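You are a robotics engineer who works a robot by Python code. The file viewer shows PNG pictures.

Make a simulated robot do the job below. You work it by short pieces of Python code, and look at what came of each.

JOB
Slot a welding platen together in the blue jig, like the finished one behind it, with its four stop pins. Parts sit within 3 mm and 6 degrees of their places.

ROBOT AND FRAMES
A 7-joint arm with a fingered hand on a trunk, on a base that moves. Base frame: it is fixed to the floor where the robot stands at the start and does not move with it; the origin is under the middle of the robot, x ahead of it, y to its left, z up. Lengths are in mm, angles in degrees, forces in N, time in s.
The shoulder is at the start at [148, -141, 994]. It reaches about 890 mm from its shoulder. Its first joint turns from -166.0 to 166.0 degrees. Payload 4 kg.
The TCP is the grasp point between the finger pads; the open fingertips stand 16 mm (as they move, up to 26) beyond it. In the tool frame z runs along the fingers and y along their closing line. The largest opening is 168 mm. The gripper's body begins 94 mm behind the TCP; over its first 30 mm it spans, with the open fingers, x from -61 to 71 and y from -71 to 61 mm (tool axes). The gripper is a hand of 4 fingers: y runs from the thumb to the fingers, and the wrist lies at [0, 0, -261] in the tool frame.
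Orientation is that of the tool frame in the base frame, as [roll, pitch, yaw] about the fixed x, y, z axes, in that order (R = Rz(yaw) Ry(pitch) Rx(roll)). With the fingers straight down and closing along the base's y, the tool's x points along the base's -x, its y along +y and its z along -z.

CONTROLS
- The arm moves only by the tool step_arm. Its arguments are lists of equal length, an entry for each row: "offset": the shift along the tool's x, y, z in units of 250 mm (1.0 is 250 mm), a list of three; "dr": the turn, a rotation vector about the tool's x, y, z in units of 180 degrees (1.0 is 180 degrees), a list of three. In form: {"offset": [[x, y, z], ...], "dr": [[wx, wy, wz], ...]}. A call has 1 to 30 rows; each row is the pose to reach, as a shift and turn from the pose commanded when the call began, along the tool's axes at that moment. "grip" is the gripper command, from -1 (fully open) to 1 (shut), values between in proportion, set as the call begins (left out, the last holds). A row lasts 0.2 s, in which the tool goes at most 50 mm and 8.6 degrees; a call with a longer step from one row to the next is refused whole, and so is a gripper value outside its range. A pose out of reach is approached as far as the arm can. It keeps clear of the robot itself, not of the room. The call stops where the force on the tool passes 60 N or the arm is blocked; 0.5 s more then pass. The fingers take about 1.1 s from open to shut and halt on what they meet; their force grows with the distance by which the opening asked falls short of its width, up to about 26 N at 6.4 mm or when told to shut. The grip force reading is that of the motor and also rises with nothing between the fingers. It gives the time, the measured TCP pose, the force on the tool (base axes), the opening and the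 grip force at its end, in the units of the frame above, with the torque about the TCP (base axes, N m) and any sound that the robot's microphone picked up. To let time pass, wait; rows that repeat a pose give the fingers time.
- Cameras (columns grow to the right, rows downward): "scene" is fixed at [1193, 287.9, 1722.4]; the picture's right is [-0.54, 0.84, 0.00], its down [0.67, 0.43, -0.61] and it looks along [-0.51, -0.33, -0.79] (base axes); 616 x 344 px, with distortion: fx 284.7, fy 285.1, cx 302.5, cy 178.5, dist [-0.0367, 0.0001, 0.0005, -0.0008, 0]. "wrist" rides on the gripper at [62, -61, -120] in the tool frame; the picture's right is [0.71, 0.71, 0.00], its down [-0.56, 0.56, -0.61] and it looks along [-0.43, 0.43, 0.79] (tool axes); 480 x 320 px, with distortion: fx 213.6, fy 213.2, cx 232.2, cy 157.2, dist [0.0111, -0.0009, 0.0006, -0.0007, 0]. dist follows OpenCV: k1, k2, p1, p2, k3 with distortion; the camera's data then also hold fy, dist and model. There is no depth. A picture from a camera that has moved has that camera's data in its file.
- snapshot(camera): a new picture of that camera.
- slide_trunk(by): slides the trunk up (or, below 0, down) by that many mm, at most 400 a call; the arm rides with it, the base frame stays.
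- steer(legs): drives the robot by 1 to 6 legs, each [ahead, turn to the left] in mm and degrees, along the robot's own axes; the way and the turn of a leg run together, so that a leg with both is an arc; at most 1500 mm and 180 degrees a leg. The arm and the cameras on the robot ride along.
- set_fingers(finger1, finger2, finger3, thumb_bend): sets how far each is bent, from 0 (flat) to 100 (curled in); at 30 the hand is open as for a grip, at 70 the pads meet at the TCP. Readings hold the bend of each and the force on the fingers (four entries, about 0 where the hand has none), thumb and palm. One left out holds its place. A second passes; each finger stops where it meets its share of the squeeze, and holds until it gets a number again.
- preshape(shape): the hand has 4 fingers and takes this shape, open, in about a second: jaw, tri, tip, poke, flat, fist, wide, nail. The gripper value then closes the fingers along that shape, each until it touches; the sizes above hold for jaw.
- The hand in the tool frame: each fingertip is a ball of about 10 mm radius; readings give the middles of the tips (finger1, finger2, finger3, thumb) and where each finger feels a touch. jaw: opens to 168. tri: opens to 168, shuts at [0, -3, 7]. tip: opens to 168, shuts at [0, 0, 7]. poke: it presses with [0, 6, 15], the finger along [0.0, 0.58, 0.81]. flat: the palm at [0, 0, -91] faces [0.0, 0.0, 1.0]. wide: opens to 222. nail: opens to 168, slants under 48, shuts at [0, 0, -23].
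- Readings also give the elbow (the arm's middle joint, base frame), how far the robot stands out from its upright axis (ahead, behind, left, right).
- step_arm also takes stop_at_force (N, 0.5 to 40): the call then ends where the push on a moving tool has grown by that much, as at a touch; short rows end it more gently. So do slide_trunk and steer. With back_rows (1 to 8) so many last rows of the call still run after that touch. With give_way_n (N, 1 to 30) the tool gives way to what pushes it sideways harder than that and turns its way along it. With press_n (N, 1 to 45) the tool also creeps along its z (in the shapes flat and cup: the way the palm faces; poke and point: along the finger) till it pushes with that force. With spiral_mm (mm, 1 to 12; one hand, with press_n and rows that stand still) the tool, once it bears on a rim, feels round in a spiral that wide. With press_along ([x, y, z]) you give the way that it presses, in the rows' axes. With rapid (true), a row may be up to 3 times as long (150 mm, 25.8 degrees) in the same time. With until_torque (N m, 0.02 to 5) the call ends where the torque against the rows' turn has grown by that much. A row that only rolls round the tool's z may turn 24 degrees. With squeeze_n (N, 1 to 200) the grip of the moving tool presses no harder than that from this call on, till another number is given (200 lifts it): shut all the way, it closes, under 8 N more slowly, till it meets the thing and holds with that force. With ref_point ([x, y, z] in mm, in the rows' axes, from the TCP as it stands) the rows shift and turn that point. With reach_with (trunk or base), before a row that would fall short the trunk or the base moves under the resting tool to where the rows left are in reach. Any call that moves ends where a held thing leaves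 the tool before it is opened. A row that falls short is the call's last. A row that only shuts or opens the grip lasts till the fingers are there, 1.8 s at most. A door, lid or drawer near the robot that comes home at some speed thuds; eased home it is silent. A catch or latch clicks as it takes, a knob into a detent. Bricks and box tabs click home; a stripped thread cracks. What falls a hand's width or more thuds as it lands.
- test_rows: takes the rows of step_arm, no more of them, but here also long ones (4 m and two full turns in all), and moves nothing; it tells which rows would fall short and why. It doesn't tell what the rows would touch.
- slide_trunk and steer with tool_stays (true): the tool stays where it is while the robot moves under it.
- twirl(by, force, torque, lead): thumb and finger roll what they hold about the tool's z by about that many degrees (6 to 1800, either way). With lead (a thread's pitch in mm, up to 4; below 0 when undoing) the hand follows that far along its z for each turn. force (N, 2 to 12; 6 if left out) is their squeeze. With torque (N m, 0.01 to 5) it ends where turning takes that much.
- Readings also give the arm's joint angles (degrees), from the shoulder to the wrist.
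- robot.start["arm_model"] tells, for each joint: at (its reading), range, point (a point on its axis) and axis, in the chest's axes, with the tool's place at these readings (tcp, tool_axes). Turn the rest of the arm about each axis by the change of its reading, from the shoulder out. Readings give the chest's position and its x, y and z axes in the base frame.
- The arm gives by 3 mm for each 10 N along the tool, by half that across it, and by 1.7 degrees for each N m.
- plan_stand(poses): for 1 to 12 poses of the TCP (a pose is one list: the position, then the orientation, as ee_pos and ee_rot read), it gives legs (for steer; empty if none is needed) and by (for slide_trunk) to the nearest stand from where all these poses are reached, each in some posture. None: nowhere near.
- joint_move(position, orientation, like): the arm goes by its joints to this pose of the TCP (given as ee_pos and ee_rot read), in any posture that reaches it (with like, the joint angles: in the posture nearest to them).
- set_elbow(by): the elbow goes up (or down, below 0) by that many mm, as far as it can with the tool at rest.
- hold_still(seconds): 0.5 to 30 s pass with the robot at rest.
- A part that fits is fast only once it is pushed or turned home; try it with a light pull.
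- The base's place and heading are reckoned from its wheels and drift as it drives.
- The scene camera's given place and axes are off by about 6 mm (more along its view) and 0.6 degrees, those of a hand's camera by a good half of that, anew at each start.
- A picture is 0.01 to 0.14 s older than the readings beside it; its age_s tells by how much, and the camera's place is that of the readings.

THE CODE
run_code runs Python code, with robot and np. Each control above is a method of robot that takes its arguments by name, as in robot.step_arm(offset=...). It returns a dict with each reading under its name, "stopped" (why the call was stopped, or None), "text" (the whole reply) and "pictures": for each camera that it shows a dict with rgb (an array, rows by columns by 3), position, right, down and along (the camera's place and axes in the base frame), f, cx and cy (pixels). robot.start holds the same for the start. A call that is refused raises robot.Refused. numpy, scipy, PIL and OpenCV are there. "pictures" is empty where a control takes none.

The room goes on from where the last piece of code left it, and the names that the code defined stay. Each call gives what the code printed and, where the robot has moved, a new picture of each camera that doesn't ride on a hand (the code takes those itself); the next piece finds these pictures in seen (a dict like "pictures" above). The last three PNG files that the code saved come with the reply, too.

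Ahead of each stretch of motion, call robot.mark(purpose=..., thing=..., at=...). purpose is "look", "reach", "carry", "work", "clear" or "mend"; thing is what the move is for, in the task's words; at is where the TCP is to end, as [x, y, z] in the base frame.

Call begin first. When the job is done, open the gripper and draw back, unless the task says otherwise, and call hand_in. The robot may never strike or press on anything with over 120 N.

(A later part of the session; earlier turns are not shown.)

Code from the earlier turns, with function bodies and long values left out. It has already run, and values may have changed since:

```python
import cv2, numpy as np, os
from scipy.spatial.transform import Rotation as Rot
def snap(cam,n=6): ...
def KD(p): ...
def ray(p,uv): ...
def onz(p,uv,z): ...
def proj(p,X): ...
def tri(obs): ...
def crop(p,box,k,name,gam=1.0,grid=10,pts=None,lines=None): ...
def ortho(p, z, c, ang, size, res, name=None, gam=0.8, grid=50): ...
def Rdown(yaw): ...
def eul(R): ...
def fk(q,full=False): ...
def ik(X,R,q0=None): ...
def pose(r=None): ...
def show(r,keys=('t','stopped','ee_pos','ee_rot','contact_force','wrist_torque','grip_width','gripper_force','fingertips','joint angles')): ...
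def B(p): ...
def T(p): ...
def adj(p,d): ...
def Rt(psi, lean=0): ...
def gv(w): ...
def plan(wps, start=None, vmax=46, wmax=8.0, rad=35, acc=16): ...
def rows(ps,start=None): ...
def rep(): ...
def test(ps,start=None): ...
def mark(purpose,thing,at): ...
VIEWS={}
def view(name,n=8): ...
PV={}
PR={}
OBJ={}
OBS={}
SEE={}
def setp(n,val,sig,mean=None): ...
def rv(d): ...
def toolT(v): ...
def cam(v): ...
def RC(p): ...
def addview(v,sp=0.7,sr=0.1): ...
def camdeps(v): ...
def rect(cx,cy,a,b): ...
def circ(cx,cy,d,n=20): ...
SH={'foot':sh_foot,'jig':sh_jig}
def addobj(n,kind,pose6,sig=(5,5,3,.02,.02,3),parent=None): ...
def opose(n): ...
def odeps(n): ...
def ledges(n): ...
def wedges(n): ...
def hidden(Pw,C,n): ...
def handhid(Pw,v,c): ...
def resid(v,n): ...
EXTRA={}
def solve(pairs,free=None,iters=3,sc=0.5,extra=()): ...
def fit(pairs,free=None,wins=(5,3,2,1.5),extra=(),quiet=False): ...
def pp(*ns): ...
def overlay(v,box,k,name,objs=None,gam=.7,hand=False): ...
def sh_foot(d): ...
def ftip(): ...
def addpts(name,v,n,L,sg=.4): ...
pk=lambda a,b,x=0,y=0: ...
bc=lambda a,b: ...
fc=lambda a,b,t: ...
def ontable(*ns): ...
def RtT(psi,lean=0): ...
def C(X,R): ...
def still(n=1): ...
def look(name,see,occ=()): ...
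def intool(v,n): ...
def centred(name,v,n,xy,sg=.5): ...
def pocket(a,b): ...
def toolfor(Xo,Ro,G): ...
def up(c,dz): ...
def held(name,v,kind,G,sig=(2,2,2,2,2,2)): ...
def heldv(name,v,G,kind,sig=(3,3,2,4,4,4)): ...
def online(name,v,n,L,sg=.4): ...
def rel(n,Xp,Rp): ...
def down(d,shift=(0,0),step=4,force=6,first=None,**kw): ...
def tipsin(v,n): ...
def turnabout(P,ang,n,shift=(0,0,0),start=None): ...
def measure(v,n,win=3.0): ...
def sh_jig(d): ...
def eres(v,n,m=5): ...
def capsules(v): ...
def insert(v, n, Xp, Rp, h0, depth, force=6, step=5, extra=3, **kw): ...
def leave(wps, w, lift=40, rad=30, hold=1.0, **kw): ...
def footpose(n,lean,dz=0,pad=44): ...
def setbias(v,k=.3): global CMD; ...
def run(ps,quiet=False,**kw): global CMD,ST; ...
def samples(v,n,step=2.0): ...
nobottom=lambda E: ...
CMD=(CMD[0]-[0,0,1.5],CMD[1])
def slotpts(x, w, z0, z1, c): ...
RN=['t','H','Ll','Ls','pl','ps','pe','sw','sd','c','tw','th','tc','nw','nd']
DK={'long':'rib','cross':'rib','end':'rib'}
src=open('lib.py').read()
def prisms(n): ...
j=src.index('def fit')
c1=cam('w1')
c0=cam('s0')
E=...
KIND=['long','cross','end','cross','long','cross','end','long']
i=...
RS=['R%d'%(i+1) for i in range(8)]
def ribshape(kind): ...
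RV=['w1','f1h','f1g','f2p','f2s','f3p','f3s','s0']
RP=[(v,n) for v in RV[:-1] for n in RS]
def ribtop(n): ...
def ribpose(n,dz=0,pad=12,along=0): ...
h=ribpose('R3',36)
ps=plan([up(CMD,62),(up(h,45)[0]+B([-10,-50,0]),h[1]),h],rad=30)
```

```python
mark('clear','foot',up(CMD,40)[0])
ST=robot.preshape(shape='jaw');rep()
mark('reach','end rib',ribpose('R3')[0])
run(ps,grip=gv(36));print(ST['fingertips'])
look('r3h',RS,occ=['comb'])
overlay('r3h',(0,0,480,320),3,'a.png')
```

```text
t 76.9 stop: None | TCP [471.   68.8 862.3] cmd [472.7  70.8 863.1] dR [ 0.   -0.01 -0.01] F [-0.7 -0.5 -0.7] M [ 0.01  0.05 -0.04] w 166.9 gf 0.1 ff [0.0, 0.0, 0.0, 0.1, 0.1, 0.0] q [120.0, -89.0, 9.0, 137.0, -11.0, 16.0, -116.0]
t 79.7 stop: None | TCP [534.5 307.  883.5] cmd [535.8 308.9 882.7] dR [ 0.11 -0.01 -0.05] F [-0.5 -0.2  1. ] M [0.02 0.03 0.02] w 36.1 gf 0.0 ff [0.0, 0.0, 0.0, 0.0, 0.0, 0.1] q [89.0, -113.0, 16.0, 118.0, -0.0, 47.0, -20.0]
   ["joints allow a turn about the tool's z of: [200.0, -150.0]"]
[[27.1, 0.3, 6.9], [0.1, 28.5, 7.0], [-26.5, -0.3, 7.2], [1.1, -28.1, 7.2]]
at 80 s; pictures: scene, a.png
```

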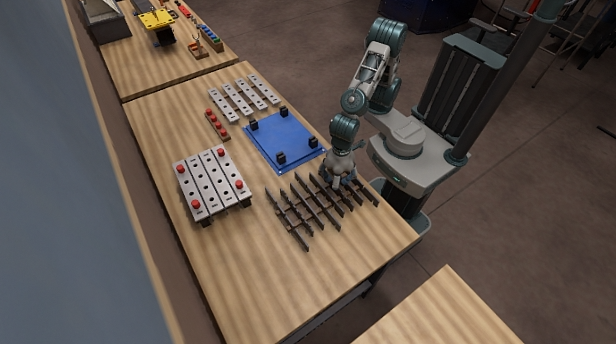

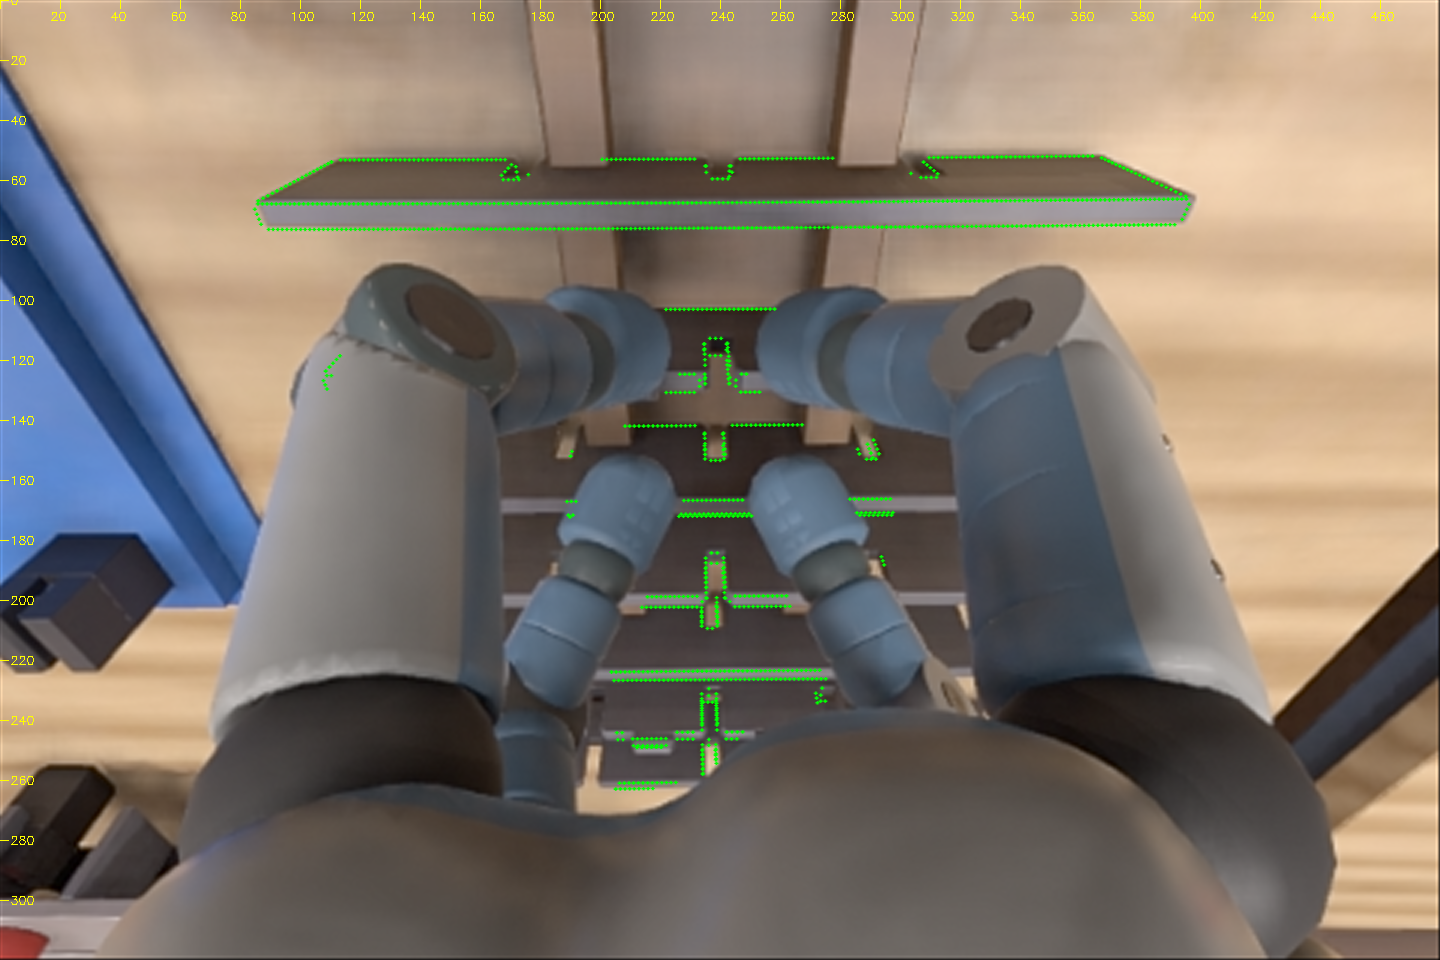

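```python
_caps=capsules
def capsules(v):
    c=_caps(v);return c[2:6] if VIEWS[v].get('nonear') else c
def polymask(*polys,g=2):
    m=np.zeros((320,480),np.uint8)
    for P in polys:cv2.fillPoly(m,[np.array(P,np.int32)],1)
    return cv2.dilate(m,np.ones((2*g+1,2*g+1),np.uint8))
M36=polymask([(70,243),(85,170),(97,125),(113,100),(122,88),(140,87),(160,99),(182,98),(200,94),(218,103),(224,120),(219,133),(190,141),(168,146),(168,240)],[(251,118),(256,102),(275,94),(296,98),(322,98),(340,88),(358,88),(370,108),(387,138),(405,185),(426,242),(324,235),(316,146),(285,139),(256,132)])
def usemask(v,m):VIEWS[v]['mask']=m;VIEWS[v]['nonear']=True
usemask('r3h',M36);SEE['r3h']+=['jig','A3'];VIEWS['r3h']['occ']+=['A2']
PV['d_comb'][:]=[43,15,18]
for o in('A1','A2','A3','A4'):PR['o_'+o][1][2]=10
EXTRA['seat']=(['d_jig']+['o_A%d'%i for i in(1,2,3,4)],lambda:np.array([(PV['o_A%d'%i][2]+PV['d_jig'][3])/.1 for i in(1,2,3,4)]))
fit([('r3h',n) for n in SEE['r3h']],free=['v_r3h'],wins=(3,2,1.5));pp('v_r3h')
RP=[(v,n) for v in RV[:-1]+['r3h'] for n in RS]
fit(RP,free=['o_'+n for n in RS]+['d_rib','v_r3h'],wins=(2,1.5),extra=['rz'],quiet=True)
print(dict(zip(RN,np.round(PV['d_rib'],1).tolist())));pp('o_R3','o_R2','o_R7','v_r3h');print(intool('r3h','R3')[0])
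setbias('r3h')
run(plan([ribpose('R3',20),ribpose('R3')],rad=8))
look('r3g',RS+['jig','A3'],occ=['comb']);usemask('r3g',M36)
fit([('r3g',n) for n in SEE['r3g']],free=['v_r3g'],wins=(3,2,1.5),quiet=True);pp('v_r3g');G=intool('r3g','R3');print(np.round(G[0],2))
overlay('r3g',(0,0,480,320),3,'a.png')
```

```text
r3h/R2:452,0.22 r3h/R3:38,0.23 r3h/R4:118,0.32 r3h/R5:116,0.36 r3h/R6:80,0.41 r3h/R7:13,1.01 r3h/R8:11,0.46 r3h/jig:313,0.96 r3h/A3:111,0.29
v_r3h [0.47, -1.19, 0.34, 0.13, -0.02, 0.08] +- [0.05, 0.08, 0.09, 0.03, 0.04, 0.02]
{'t': 5.8, 'H': 43.4, 'Ll': 288.6, 'Ls': 215.0, 'pl': 60.3, 'ps': 53.7, 'pe': 119.6, 'sw': 6.9, 'sd': 21.9, 'c': 2.0, 'tw': 16.7, 'th': 4.5, 'tc': 1.5, 'nw': 31.0, 'nd': 6.0}
o_R3 [535.92, 309.62, 808.89, -0.2, 0.1, 90.14] +- [0.1, 0.22, 0.14, 0.16, 0.11, 0.04]
o_R2 [491.12, 309.6, 808.89, 0.12, -0.23, 89.99] +- [0.08, 0.18, 0.15, 0.11, 0.09, 0.04]
o_R7 [715.52, 309.12, 808.6, -0.11, -0.25, 89.89] +- [0.14, 0.23, 0.17, 0.12, 0.1, 0.08]
v_r3h [0.54, -0.8, 0.91, -0.11, 0.08, -0.16] +- [0.1, 0.2, 0.18, 0.08, 0.06, 0.05]
[ 1.22257798  3.50880143 75.08896997]
cmd drift [-1.08 -2.63  1.26] [-0.    0.07 -0.16]
t 80.8 stop: None | TCP [537.3 312.8 845.4] cmd [535.8 309.7 847.3] dR [ 0.14  0.33 -0.35] F [ 0.2  0.1 -0.1] M [-0.03  0.03  0.01] w 36.1 gf 0.1 ff [0.1, 0.0, 0.0, 0.0, 0.0, 0.0] q [91.0, -115.0, 23.0, 117.0, -0.0, 41.0, -20.0]
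   ["joints allow a turn about the tool's z of: [200.0, -150.0]"]
v_r3g [0.35, -1.34, 1.48, -0.27, 0.11, -0.09] +- [0.03, 0.05, 0.05, 0.02, 0.03, 0.02]
[-0.08 -1.03 37.43]
at 81 s; pictures: scene, a.png
```

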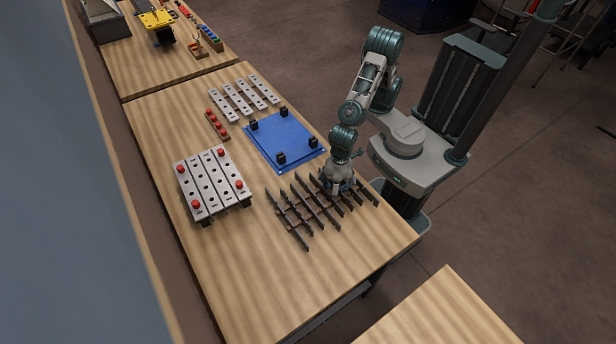

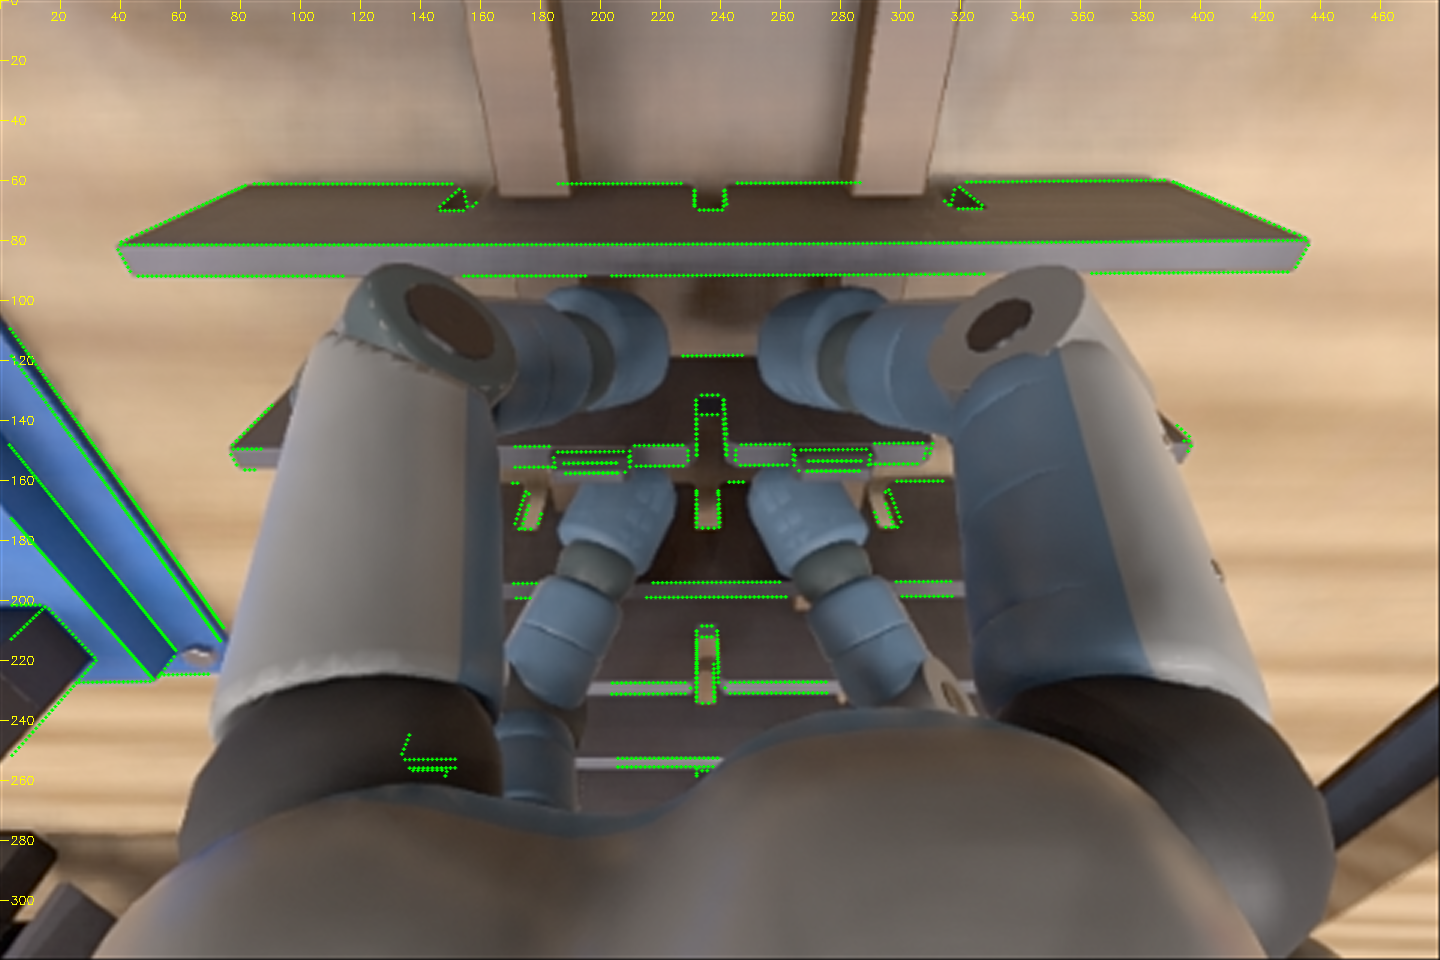

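```python
setbias('r3g',0)
run(still(),grip=1,squeeze_n=14);print(ST['fingertips'])
look('r3c',['R2','R3'],occ=['comb']+RS)
crop(cam('r3c'),(0,0,480,320),3,'a.png',gam=.7,grid=20);crop(cam('r3g'),(165,110,320,185),9,'b.png',gam=.6)
```

```text
cmd drift [ 1.06  0.8  -1.  ] [-0.13  0.44 -0.44]
t 83.0 stop: None | TCP [536.6 310.1 846.1] cmd [536.8 310.5 846.3] dR [ 0.21  0.26 -0.35] F [ 1.2 -0.3  1.2] M [-0.01 -0.    0.02] w 11.9 gf 14.1 ff [14.0, 12.3, 14.2, 0.1, 11.6, 0.1] q [91.0, -115.0, 22.0, 117.0, -0.0, 40.0, -20.0]
   ['mean force: [0.55, -0.24, 0.14]', 'touch: [[9.1, 4.4, 5.9], [5.4, 8.4, 5.5], [-8.9, -5.8, 5.6], [-4.8, -8.1, 4.4]]', "joints allow a turn about the tool's z of: [200.0, -150.0]"]
[[13.4, 0.9, 6.6], [0.0, 13.8, 6.1], [-14.1, 0.0, 6.2], [0.2, -13.5, 5.2]]
at 83 s; pictures: scene, a.png, b.png
```

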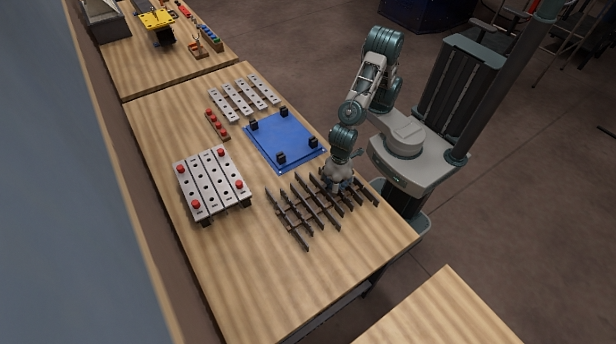

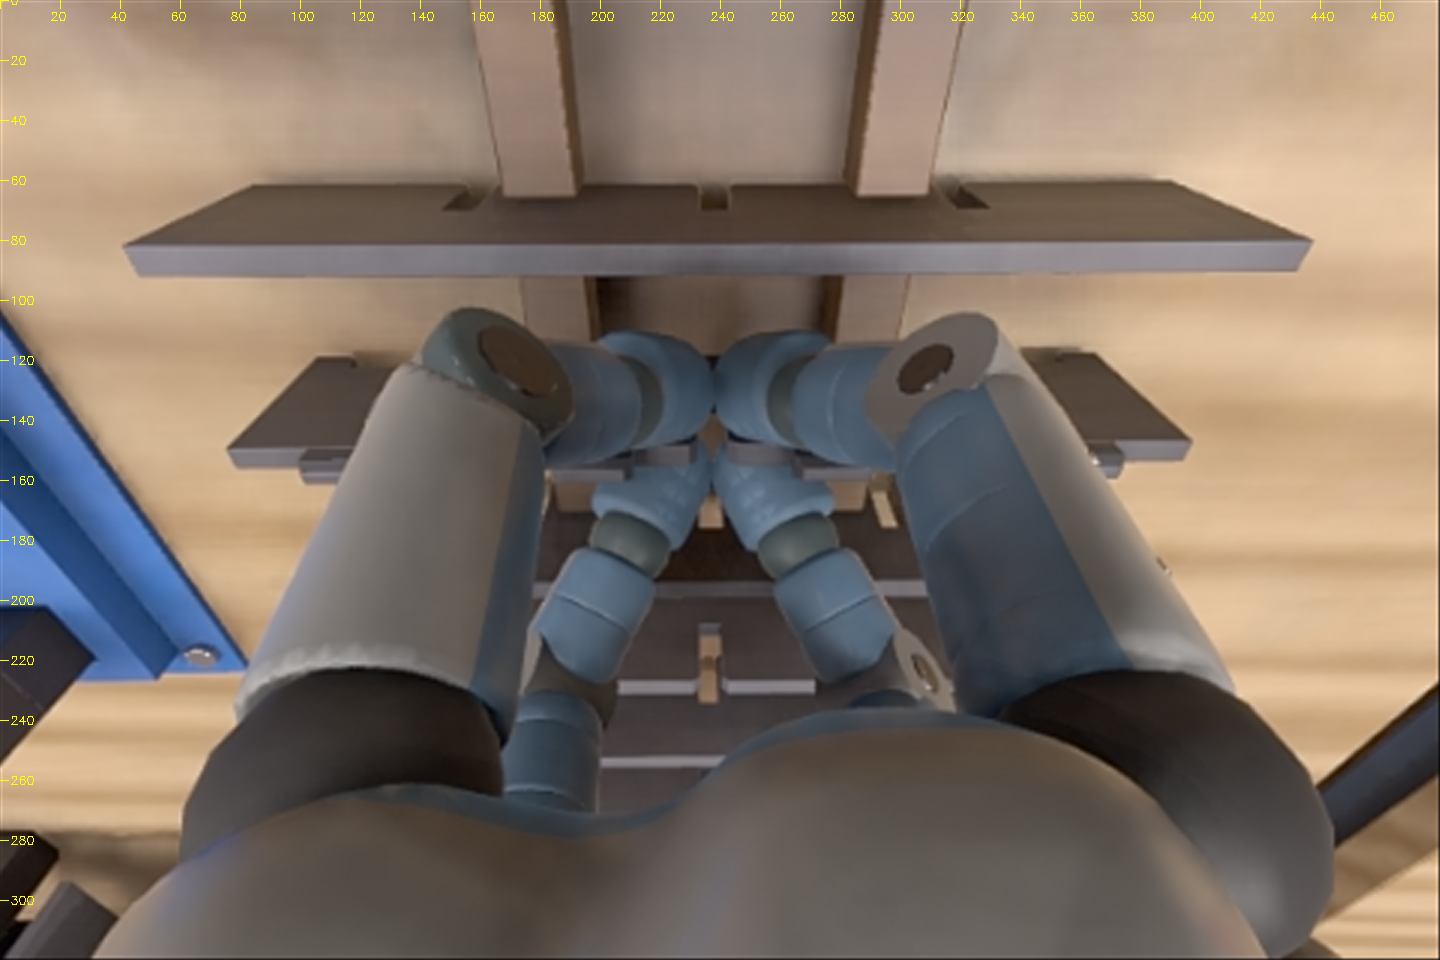

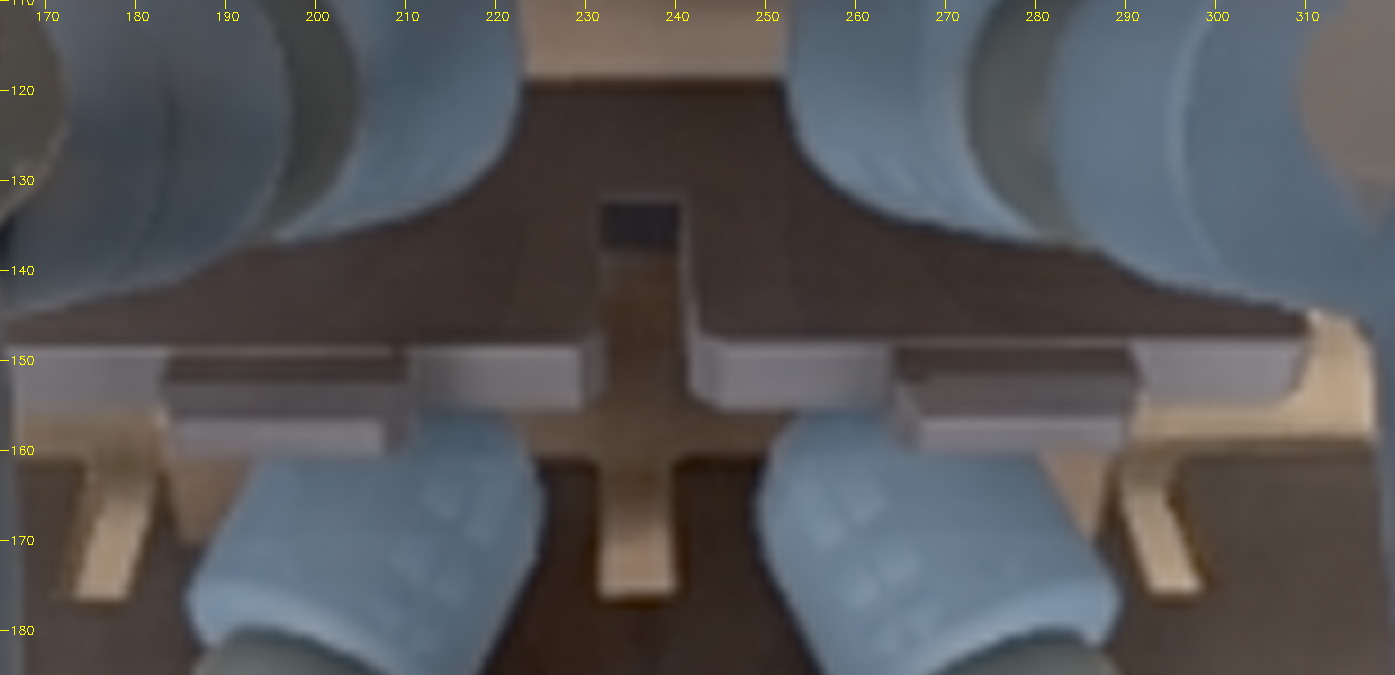

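```python
MC=polymask([(78,238),(100,182),(124,135),(132,120),(143,106),(156,101),(172,106),(182,113),(200,111),(215,110),(232,118),(238,130),(234,146),(182,156),(176,232)],[(238,125),(246,115),(268,109),(280,114),(298,113),(312,104),(328,104),(338,115),(346,130),(390,188),(412,230),(318,235),(298,157),(242,146)],[(208,146),(266,146),(266,165),(208,165)],[(60,238),(200,232),(200,320),(60,320)])
M36=np.maximum(M36,polymask([(60,238),(200,232),(200,320),(60,320)]))
for v in('r3h','r3g'):usemask(v,M36)
usemask('r3c',MC);SEE['r3c']=['R2','jig','A3']
for k,val in(('tw',18),('th',7.4),('tc',1.35)):i=RN.index(k);PV['d_rib'][i]=PR['d_rib'][0][i]=val;PR['d_rib'][1][i]=.2
for v in RV[:-1]:SEE[v]=list(dict.fromkeys(SEE[v]+RS))
SEE['w1']=[n for n in SEE['w1'] if n!='F1']
for v in('f1r','f1t','f1u','f1s','f4s','f4t'):SEE[v]=SEE[v]
def allpairs():return[(v,n) for v in SEE for n in SEE[v]]
EX=['tips','tab','c1','dep','seat','rz']
import time;t0=time.time()
fit(allpairs(),wins=(2,1.5),extra=EX,quiet=True);print(time.time()-t0)
pp('he','o_jig','d_jig','d_foot','o_R3','v_r3h','v_r3g','v_r3c','o_A3','o_A1');print(dict(zip(RN,np.round(PV['d_rib'],1).tolist())))
def report(vs=None,th=.0):
    for v in vs or SEE:
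        print(v,np.round(PV.get('v_'+v,[]),1).tolist(),' '.join('%s:%d,%.2f'%(n,len(OBS[(v,n)]['t']),np.median(np.abs(resid(v,n)))) for n in SEE[v] if (v,n) in OBS and len(OBS[(v,n)]['t'])))
report();overlay('r3g',(0,90,160,270),7,'a.png')
```

```text
17.61020851135254
he [-3.63, -3.72, -2.72, -0.17, 0.25, 0.05] +- [0.28, 0.29, 0.56, 0.04, 0.04, 0.04]
o_jig [553.73, -49.92, 820.76, -0.02, -0.0, 0.07] +- [0.31, 0.29, 0.53, 0.02, 0.02, 0.04]
d_jig [161.58, 240.36, 31.22, 13.73, 219.04, 299.81, 248.62, 340.05, 3.27] +- [0.19, 0.27, 0.07, 0.07, 0.23, 0.28, 0.27, 0.3, 0.1]
d_foot [30.01, 52.97, 7.0, 20.0, 2.09, 1.44] +- [0.05, 0.12, 0.05, 0.1, 0.05, 0.07]
o_R3 [535.99, 310.09, 807.63, -0.27, -0.08, 90.07] +- [0.34, 0.34, 0.54, 0.12, 0.06, 0.05]
v_r3h [0.36, -0.47, 0.12, 0.04, 0.06, -0.02] +- [0.25, 0.29, 0.23, 0.05, 0.05, 0.04]
v_r3g [0.09, -1.0, 0.52, -0.06, 0.03, 0.02] +- [0.25, 0.28, 0.22, 0.05, 0.05, 0.04]
v_r3c [0.04, 0.07, 0.25, -0.01, 0.02, 0.04] +- [0.25, 0.29, 0.23, 0.06, 0.06, 0.04]
o_A3 [83.66, 115.96, -13.62, 0.01, 0.0, 0.1] +- [0.25, 0.31, 0.12, 0.05, 0.05, 0.41]
o_A1 [81.45, -120.45, -13.72, -0.0, 0.01, -0.53] +- [0.18, 0.18, 0.12, 0.05, 0.05, 0.26]
{'t': 5.8, 'H': 43.7, 'Ll': 289.4, 'Ls': 215.4, 'pl': 60.3, 'ps': 54.0, 'pe': 120.0, 'sw': 7.0, 'sd': 22.1, 'c': 1.9, 'tw': 17.8, 'th': 7.5, 'tc': 1.4, 'nw': 31.6, 'nd': 6.1}
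s0 [] jig:71,0.20 F1:12,0.27 F2:16,0.11 F3:15,0.08 F4:17,0.07
w1 [-0.9, 0.4, -0.3, 0.1, 0.1, -0.0] jig:304,0.09 F2:19,0.29 F3:10,0.18 F4:17,0.25 R1:44,0.33 R2:52,0.13 R3:49,0.10 R4:93,0.05 R5:78,0.06 R6:27,0.06 R7:22,0.08 R8:35,0.04
f1h [0.5, -0.6, -0.3, -0.1, 0.0, 0.1] jig:159,0.18 F1:116,0.16 R6:40,0.20 R7:151,0.15 R8:123,0.11
f1g [0.1, -0.6, -0.9, 0.0, 0.0, 0.0] F1:169,0.15 jig:153,0.10 R7:94,0.11 R8:119,0.12
f1c [0.0, 0.0, 0.0, 0.0, 0.0, 0.0] 
f1p [0.0, 0.0, 0.0, 0.0, 0.0, 0.0] 
f1q [-0.3, -0.7, 0.2, 0.0, 0.0, 0.0] jig:367,0.05 F1h:80,0.13
f1r [-0.9, 0.3, -0.9, -0.0, -0.0, -0.0] jig:381,0.06 F1r:88,0.13
f1s [-0.6, 0.0, -0.2, 0.0, 0.0, -0.0] jig:390,0.07 F1s:70,0.14
f1t [-0.6, -0.1, -0.1, 0.0, -0.0, -0.0] jig:407,0.06 F1t:111,0.14
f1u [-0.1, -0.4, 0.0, -0.0, -0.0, -0.0] jig:435,0.07 F1u:149,0.16
a1 [0.2, -0.5, -0.2, 0.0, -0.0, -0.1] jig:378,0.16 A1:100,0.18
f3h [-0.1, 0.2, -0.2, -0.0, 0.1, 0.0] F3:139,0.11 F4:104,0.10
f3g [-0.2, 0.8, -0.6, 0.0, 0.1, 0.1] F3:178,0.13 F4:148,0.14
f3p [-0.7, 0.9, 0.7, 0.1, -0.1, -0.1] jig:380,0.10 F3p:157,0.13 R2:50,0.16 R3:74,0.18 R5:41,0.11 R6:9,0.10 R7:27,0.10 R8:67,0.09
f3s [-0.5, 0.0, -0.4, -0.0, -0.0, -0.0] jig:361,0.07 F3s:126,0.13 R2:25,0.16 R3:80,0.23 R4:3,0.04 R5:39,0.07 R7:13,0.12 R8:60,0.13
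f4h [0.3, 0.1, -0.3, 0.0, 0.0, -0.0] F4:163,0.15 F2:49,0.10
f4g [-0.4, 0.1, -0.5, -0.0, 0.0, 0.0] F4:190,0.14
f4p [0.5, 0.5, 0.6, 0.0, -0.0, -0.0] jig:259,0.08 F4p:129,0.12
f4s [0.8, -0.2, 0.3, -0.0, 0.0, 0.0] jig:260,0.08 F4s:132,0.11
f4t [1.1, 0.6, 0.7, 0.0, 0.0, 0.0] jig:232,0.09 F4t:125,0.10
f2h [0.2, -0.1, 0.3, -0.0, 0.0, 0.0] F2:174,0.13
f2g [-0.1, -0.5, -0.1, 0.0, 0.0, 0.0] F2:192,0.13
f2p [0.0, 0.6, 0.7, 0.1, -0.0, 0.1] jig:383,0.11 F2p:157,0.11 R2:35,0.18 R3:7,0.06 R4:20,0.09 R5:16,0.15 R7:4,0.05 R8:5,1.66
f2s [1.2, -0.0, 1.1, 0.0, -0.1, 0.0] jig:352,0.14 F2s:115,0.09 R2:22,0.11 R3:2,0.90 R4:26,0.14 R5:17,0.08 R7:2,0.03 R8:6,1.29
r3h [0.4, -0.5, 0.1, 0.0, 0.1, -0.0] R2:449,0.14 R3:38,0.12 R4:121,0.12 R5:112,0.19 R6:80,0.30 R7:17,0.23 R8:12,0.08 jig:314,0.10 A3:111,0.15
r3g [0.1, -1.0, 0.5, -0.1, 0.0, 0.0] R2:532,0.11 R3:187,0.19 R4:127,0.19 R5:78,0.26 R6:48,0.20 R7:2,0.50 jig:358,0.10 A3:24,0.10
r3c [0.0, 0.1, 0.3, -0.0, 0.0, 0.0] R2:583,0.13 jig:389,0.11 A3:21,0.06
at 83 s; pictures: a.png
```

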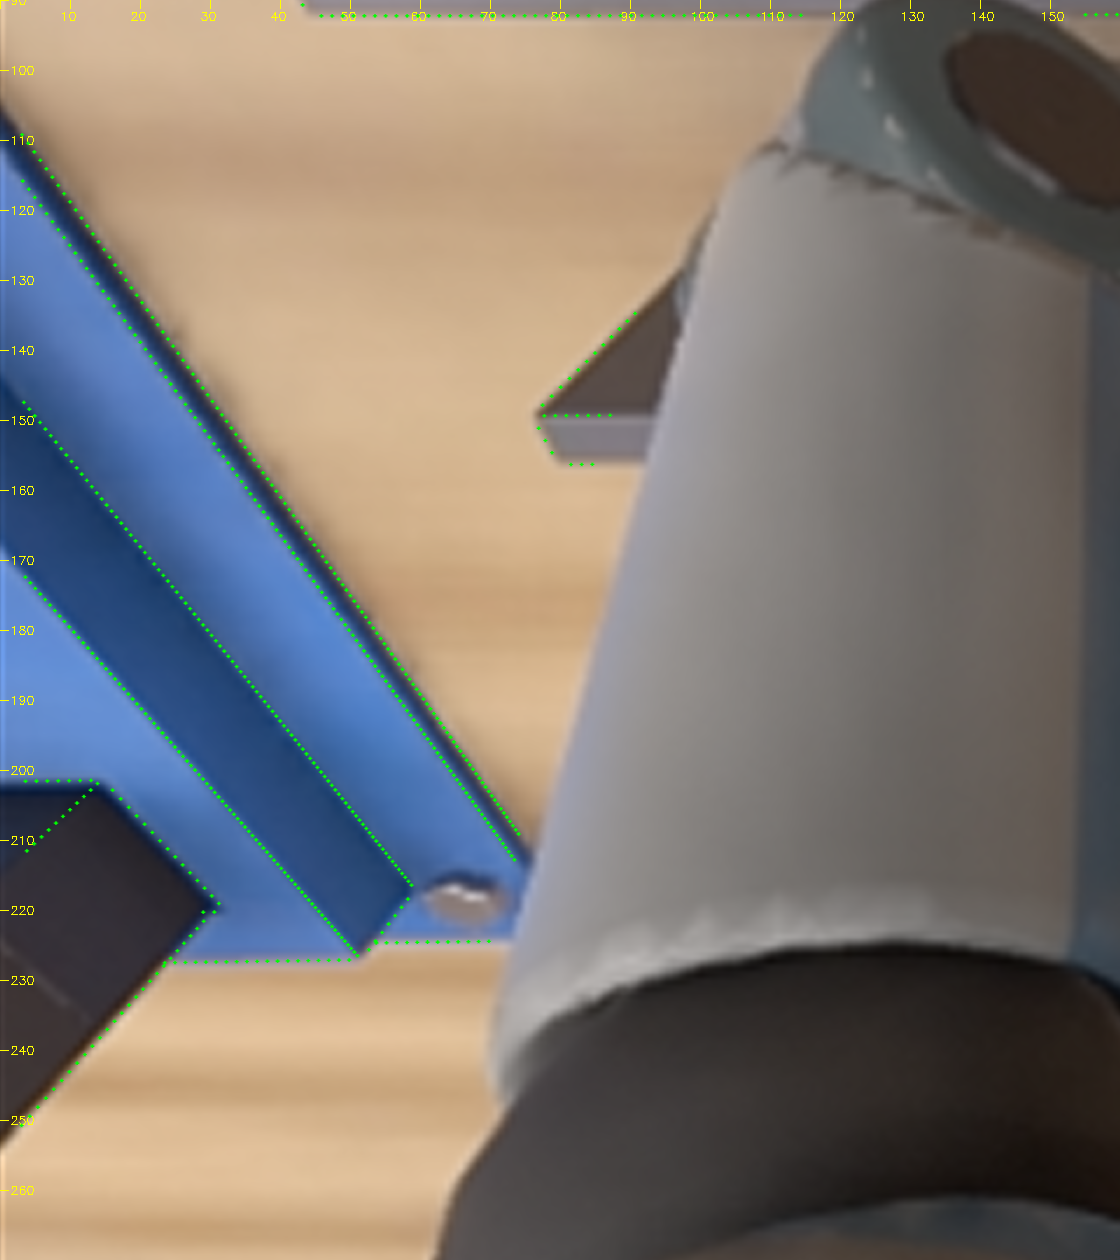

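```python
for n,(a,b) in dict(A1=(1,-1),A2=(-1,1),A3=(1,1),A4=(-1,-1)).items():setp('o_'+n,[a*80.8,b*120.2,-13.7,0,0,0],(.45,.45,5,.05,.05,1))
fit([('r3h','A3'),('a1','A1')],free=['o_A3','o_A1'],wins=(2,1.5),extra=['seat']);pp('o_A3','o_A1')
fit([('r3c',n) for n in('R2','jig')],free=['v_r3c'],wins=(2,1.5))
heldv('R3c','r3c',intool('r3c','R3'),'end',(1,1,1,1,1,1));SEE['r3c'].append('R3c');VIEWS['r3c']['occ']=['comb']+[n for n in RS if n!='R3']
fit([('r3c','R3c')],free=['o_R3c'],wins=(3,2,1.5));pp('o_R3c');rel('R3c',*opose('R3'))
G=intool('r3c','R3c');setbias('r3c',0)
def jigpose(x,y,z,yaw=0):
    X,R=opose('jig');return X+R@[x,y,z],R@Rot.from_euler('z',yaw,degrees=True).as_matrix()
ZF=-13.7+53;ZR=ZF-20-6.1
Xp,Rp=jigpose(0,-120.2,ZF)
h=C(*toolfor(Xp+[0,0,7],Rp,G));a=up(CMD,80);b=(np.r_[h[0][:2],a[0][2]+15],h[1])
ps=plan([a,b,h],rad=22);print(len(ps));test(ps)
mark('carry','end rib',up(h,-33)[0])
run(ps);print(ST['fingertips'])
FEET=['A1','A2','A3','A4']
look('e1p',['jig','E1p']+FEET);usemask('e1p',MC);heldv('E1p','e1p',G,'end',(1,1,1,1,1,1))
overlay('e1p',(0,0,480,320),3,'a.png')
```

```text
r3h/A3:94,0.38 a1/A1:105,0.18
o_A3 [80.43, 120.26, -13.79, -0.0, -0.01, 0.52] +- [0.19, 0.21, 0.09, 0.05, 0.05, 0.53]
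o_A1 [81.43, -120.44, -13.71, 0.0, 0.01, -0.5] +- [0.09, 0.07, 0.1, 0.05, 0.05, 0.24]
r3c/R2:579,0.14 r3c/jig:391,0.11
r3c/R3c:154,0.12
o_R3c [0.11, -0.99, 37.53, 179.3, -0.63, 45.11] +- [0.17, 0.15, 0.1, 0.14, 0.19, 0.13]
offset [-0.48 -0.8   0.52] tilt [-0.52 -0.22 -0.22]
cmd drift [-0.42 -0.68 -0.65] [ 0.18  0.26 -0.28]
16
test: every row is in reach
fingertips at the last pose, as now bent (base frame): [[451.0, -373.0, 898.0], [444.0, -391.0, 898.0], [425.0, -383.0, 898.0], [433.0, -365.0, 899.0]]
t 86.7 stop: None | TCP [ 552.9 -171.7  903.6] cmd [ 554.1 -171.3  904.6] dR [ 0.35  0.04 -0.06] F [ 0.9 -0.8 -4.4] M [ 0.02 -0.   -0.01] w 11.8 gf 13.6 ff [15.4, 14.2, 14.2, 0.0, 12.8, 0.1] q [94.0, -48.0, 42.0, 71.0, -3.0, 68.0, 2.0]
   ['touch: [[9.0, 5.1, 6.7], [4.6, 8.7, 5.8], [-9.2, -3.9, 5.8], [-4.6, -9.1, 4.6]]', "joints allow a turn about the tool's z of: [180.0, -240.0]"]
[[13.4, 0.9, 6.6], [-0.4, 13.3, 6.0], [-13.1, -0.4, 6.0], [0.2, -13.5, 5.2]]
at 87 s; pictures: scene, a.png
```

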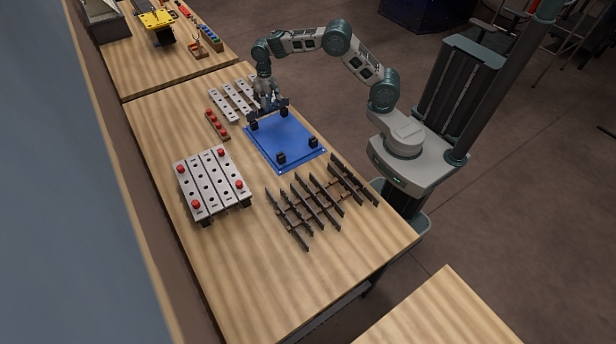

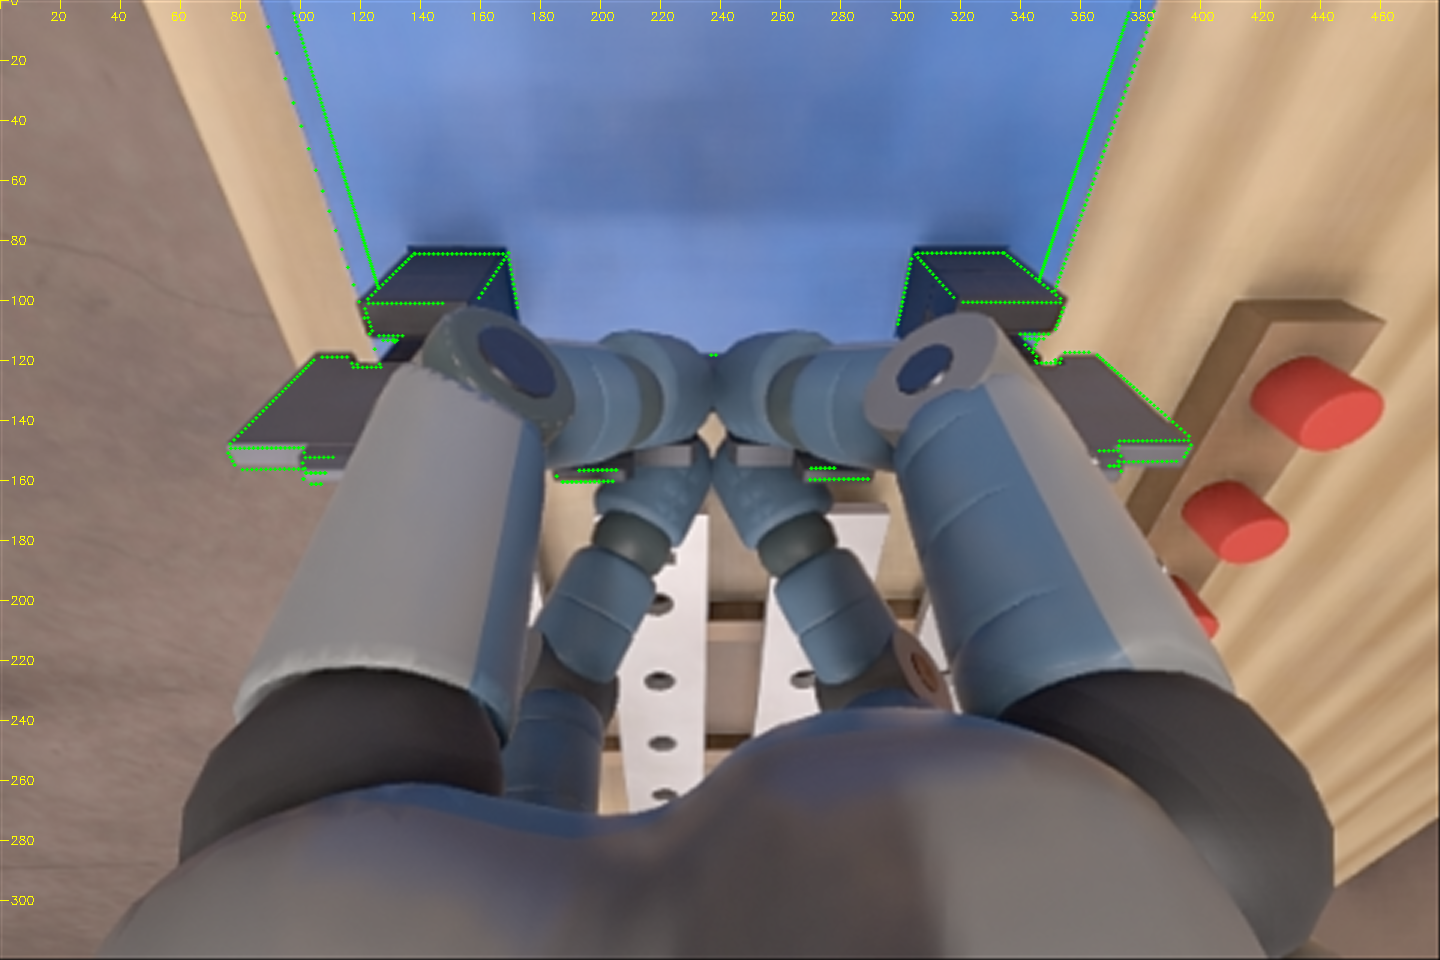

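```python
fit([('e1p',n) for n in['jig']+FEET],free=['v_e1p'],wins=(4,3,2,1.5));pp('v_e1p')
fit([('e1p','E1p')],free=['o_E1p'],wins=(2,1.5));pp('o_E1p');rel('E1p',Xp,Rp)
overlay('e1p',(65,65,195,170),10,'a.png',gam=.55);overlay('e1p',(280,65,410,170),10,'b.png',gam=.55)
```

```text
e1p/jig:228,0.22 e1p/A1:48,0.47 e1p/A4:42,0.40
v_e1p [0.15, -1.71, 0.22, -0.1, 0.0, 0.07] +- [0.16, 0.12, 0.13, 0.09, 0.07, 0.05]
e1p/E1p:159,0.10
o_E1p [0.54, -1.35, 37.49, 180.22, -0.09, 45.48] +- [0.13, 0.13, 0.09, 0.12, 0.16, 0.11]
offset [-2.05 -1.69  6.62] tilt [ 1.08 -0.74 -0.08]
at 87 s; pictures: a.png, b.png
```

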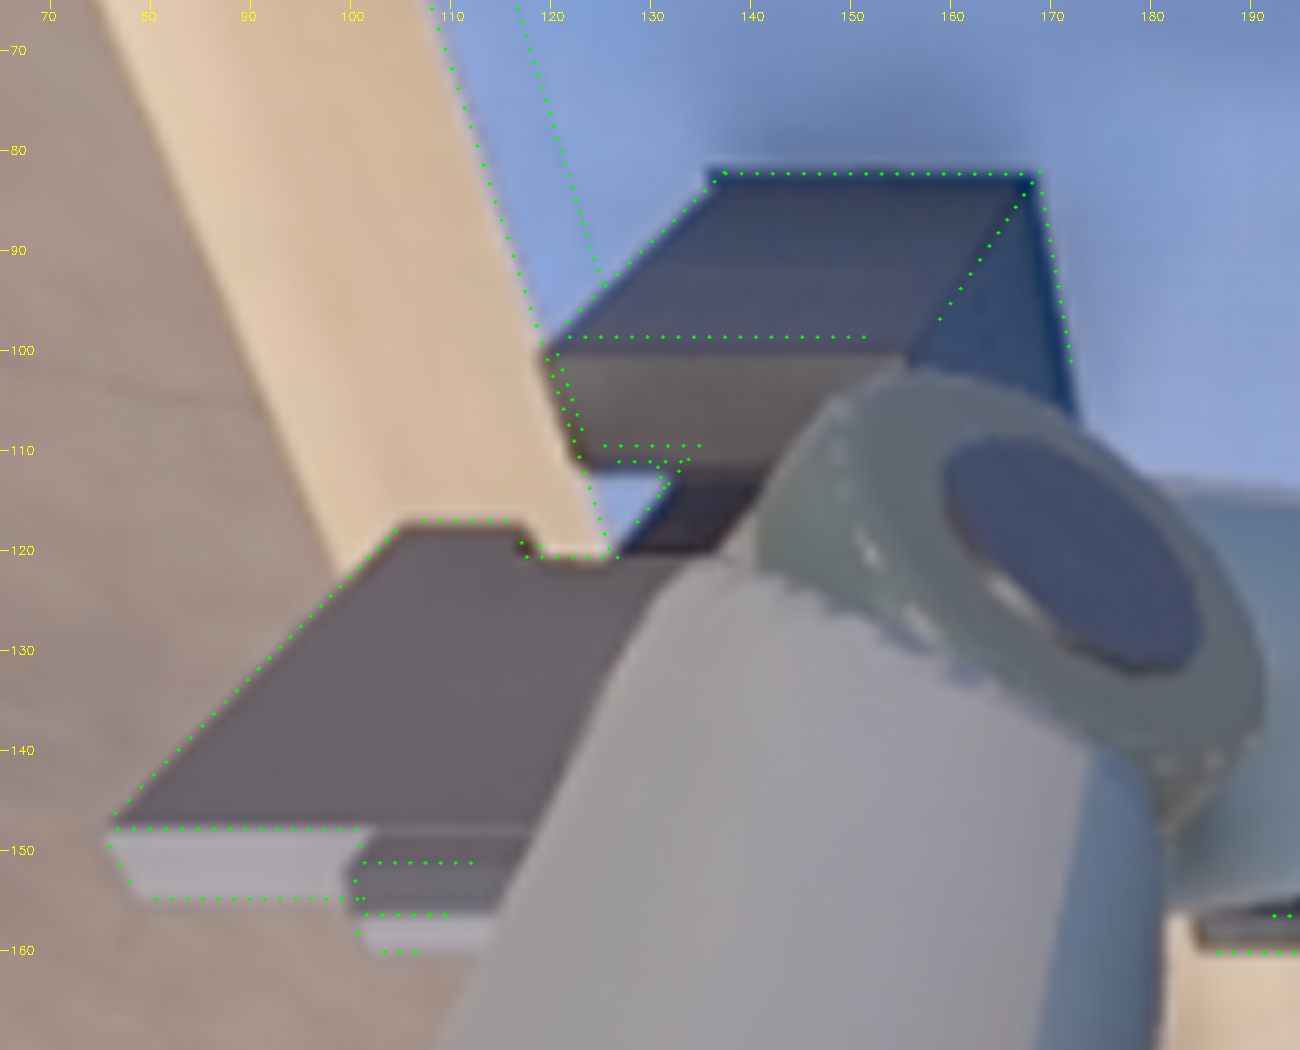

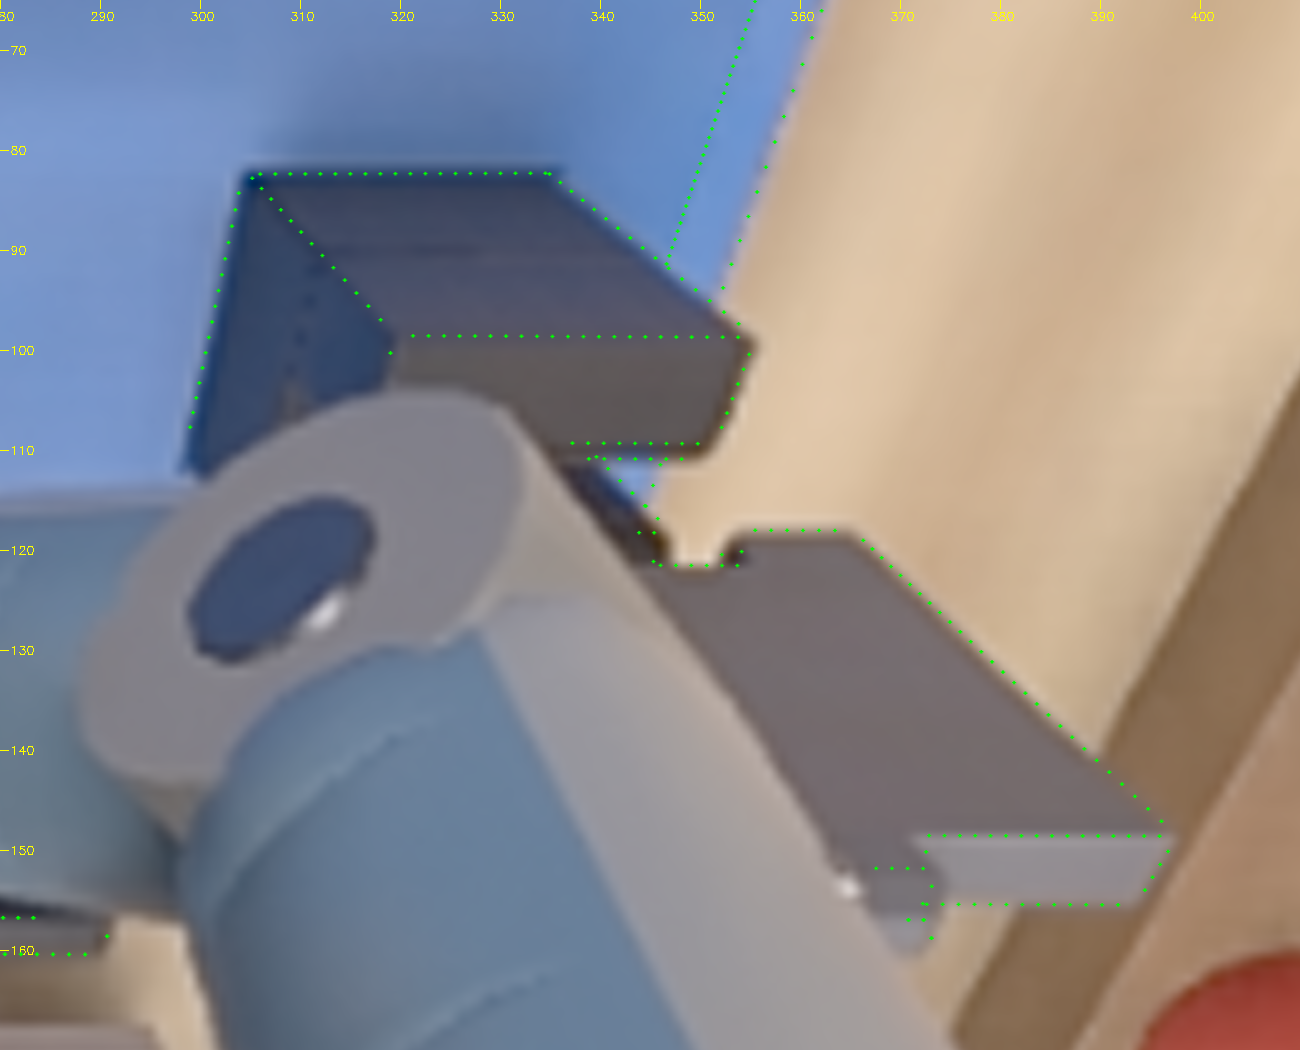

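```python
for n in FEET:OBJ[n]['skip']=nobottom
PV['o_A4'][:2]=[-81.4,-121.2]
fit([('e1p','A4'),('e1p','A1'),('a1','A1'),('e1p','jig')],free=['o_A4','o_A1','v_e1p'],wins=(2.5,2,1.5),extra=['seat']);pp('o_A4','o_A1','v_e1p')
centred('c4','e1p','E1p',(None,None))
fit(allpairs(),wins=(1.5,),extra=EX,quiet=True);pp('he','o_jig','d_jig','o_A4','o_A1','v_e1p','o_E1p');report(['e1p'])
def endtarget(a,b):
    A,Bq=PV['o_'+a],PV['o_'+b];return jigpose((A[0]+Bq[0])/2,(A[1]+Bq[1])/2,ZF,np.degrees(np.arctan2(Bq[1]-A[1],Bq[0]-A[0])))
Xp,Rp=endtarget('A4','A1');rel('E1p',Xp,Rp)
X,R=intool('e1p','E1p');print('rib frame tips',np.round((np.array(ST['fingertips'])-X)@R,1).tolist())
overlay('e1p',(65,65,195,170),10,'a.png',gam=.55)
```

```text
e1p/A4:44,0.16 e1p/A1:49,0.39 a1/A1:104,0.19 e1p/jig:218,0.22
o_A4 [-82.21, -121.59, -13.67, 0.02, -0.01, 1.06] +- [0.17, 0.19, 0.1, 0.05, 0.05, 0.4]
o_A1 [81.45, -120.5, -13.68, 0.01, 0.01, -0.81] +- [0.09, 0.07, 0.1, 0.05, 0.05, 0.21]
v_e1p [0.31, -1.83, 0.09, -0.12, 0.04, 0.07] +- [0.17, 0.15, 0.13, 0.09, 0.07, 0.06]
he [-3.79, -3.29, -2.4, -0.17, 0.24, 0.05] +- [0.24, 0.24, 0.46, 0.03, 0.04, 0.04]
o_jig [553.98, -49.51, 820.65, -0.02, -0.0, 0.06] +- [0.25, 0.24, 0.44, 0.02, 0.02, 0.04]
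d_jig [161.5, 239.85, 31.25, 13.73, 218.94, 299.32, 248.4, 339.56, 3.22] +- [0.18, 0.24, 0.07, 0.07, 0.22, 0.25, 0.26, 0.27, 0.1]
o_A4 [-82.2, -121.43, -13.67, 0.02, -0.01, 1.06] +- [0.19, 0.21, 0.12, 0.05, 0.05, 0.4]
o_A1 [81.41, -120.4, -13.67, 0.01, 0.01, -0.8] +- [0.15, 0.16, 0.12, 0.05, 0.05, 0.22]
v_e1p [0.37, -0.97, 0.08, -0.09, 0.03, 0.05] +- [0.38, 0.42, 0.24, 0.09, 0.08, 0.06]
o_E1p [0.27, -1.02, 37.81, 180.23, -0.02, 45.42] +- [0.25, 0.25, 0.43, 0.14, 0.18, 0.12]
e1p [0.4, -1.0, 0.1, -0.1, 0.0, 0.1] jig:223,0.22 E1p:158,0.10 A1:49,0.41 A4:44,0.13
offset [-1.63 -1.05  6.28] tilt [ 1.11 -0.78 -0.4 ]
rib frame tips [[10.6, 8.1, 31.2], [9.7, -10.4, 31.9], [-9.0, -9.8, 31.8], [-9.0, 8.8, 32.6]]
at 87 s; pictures: a.png
```

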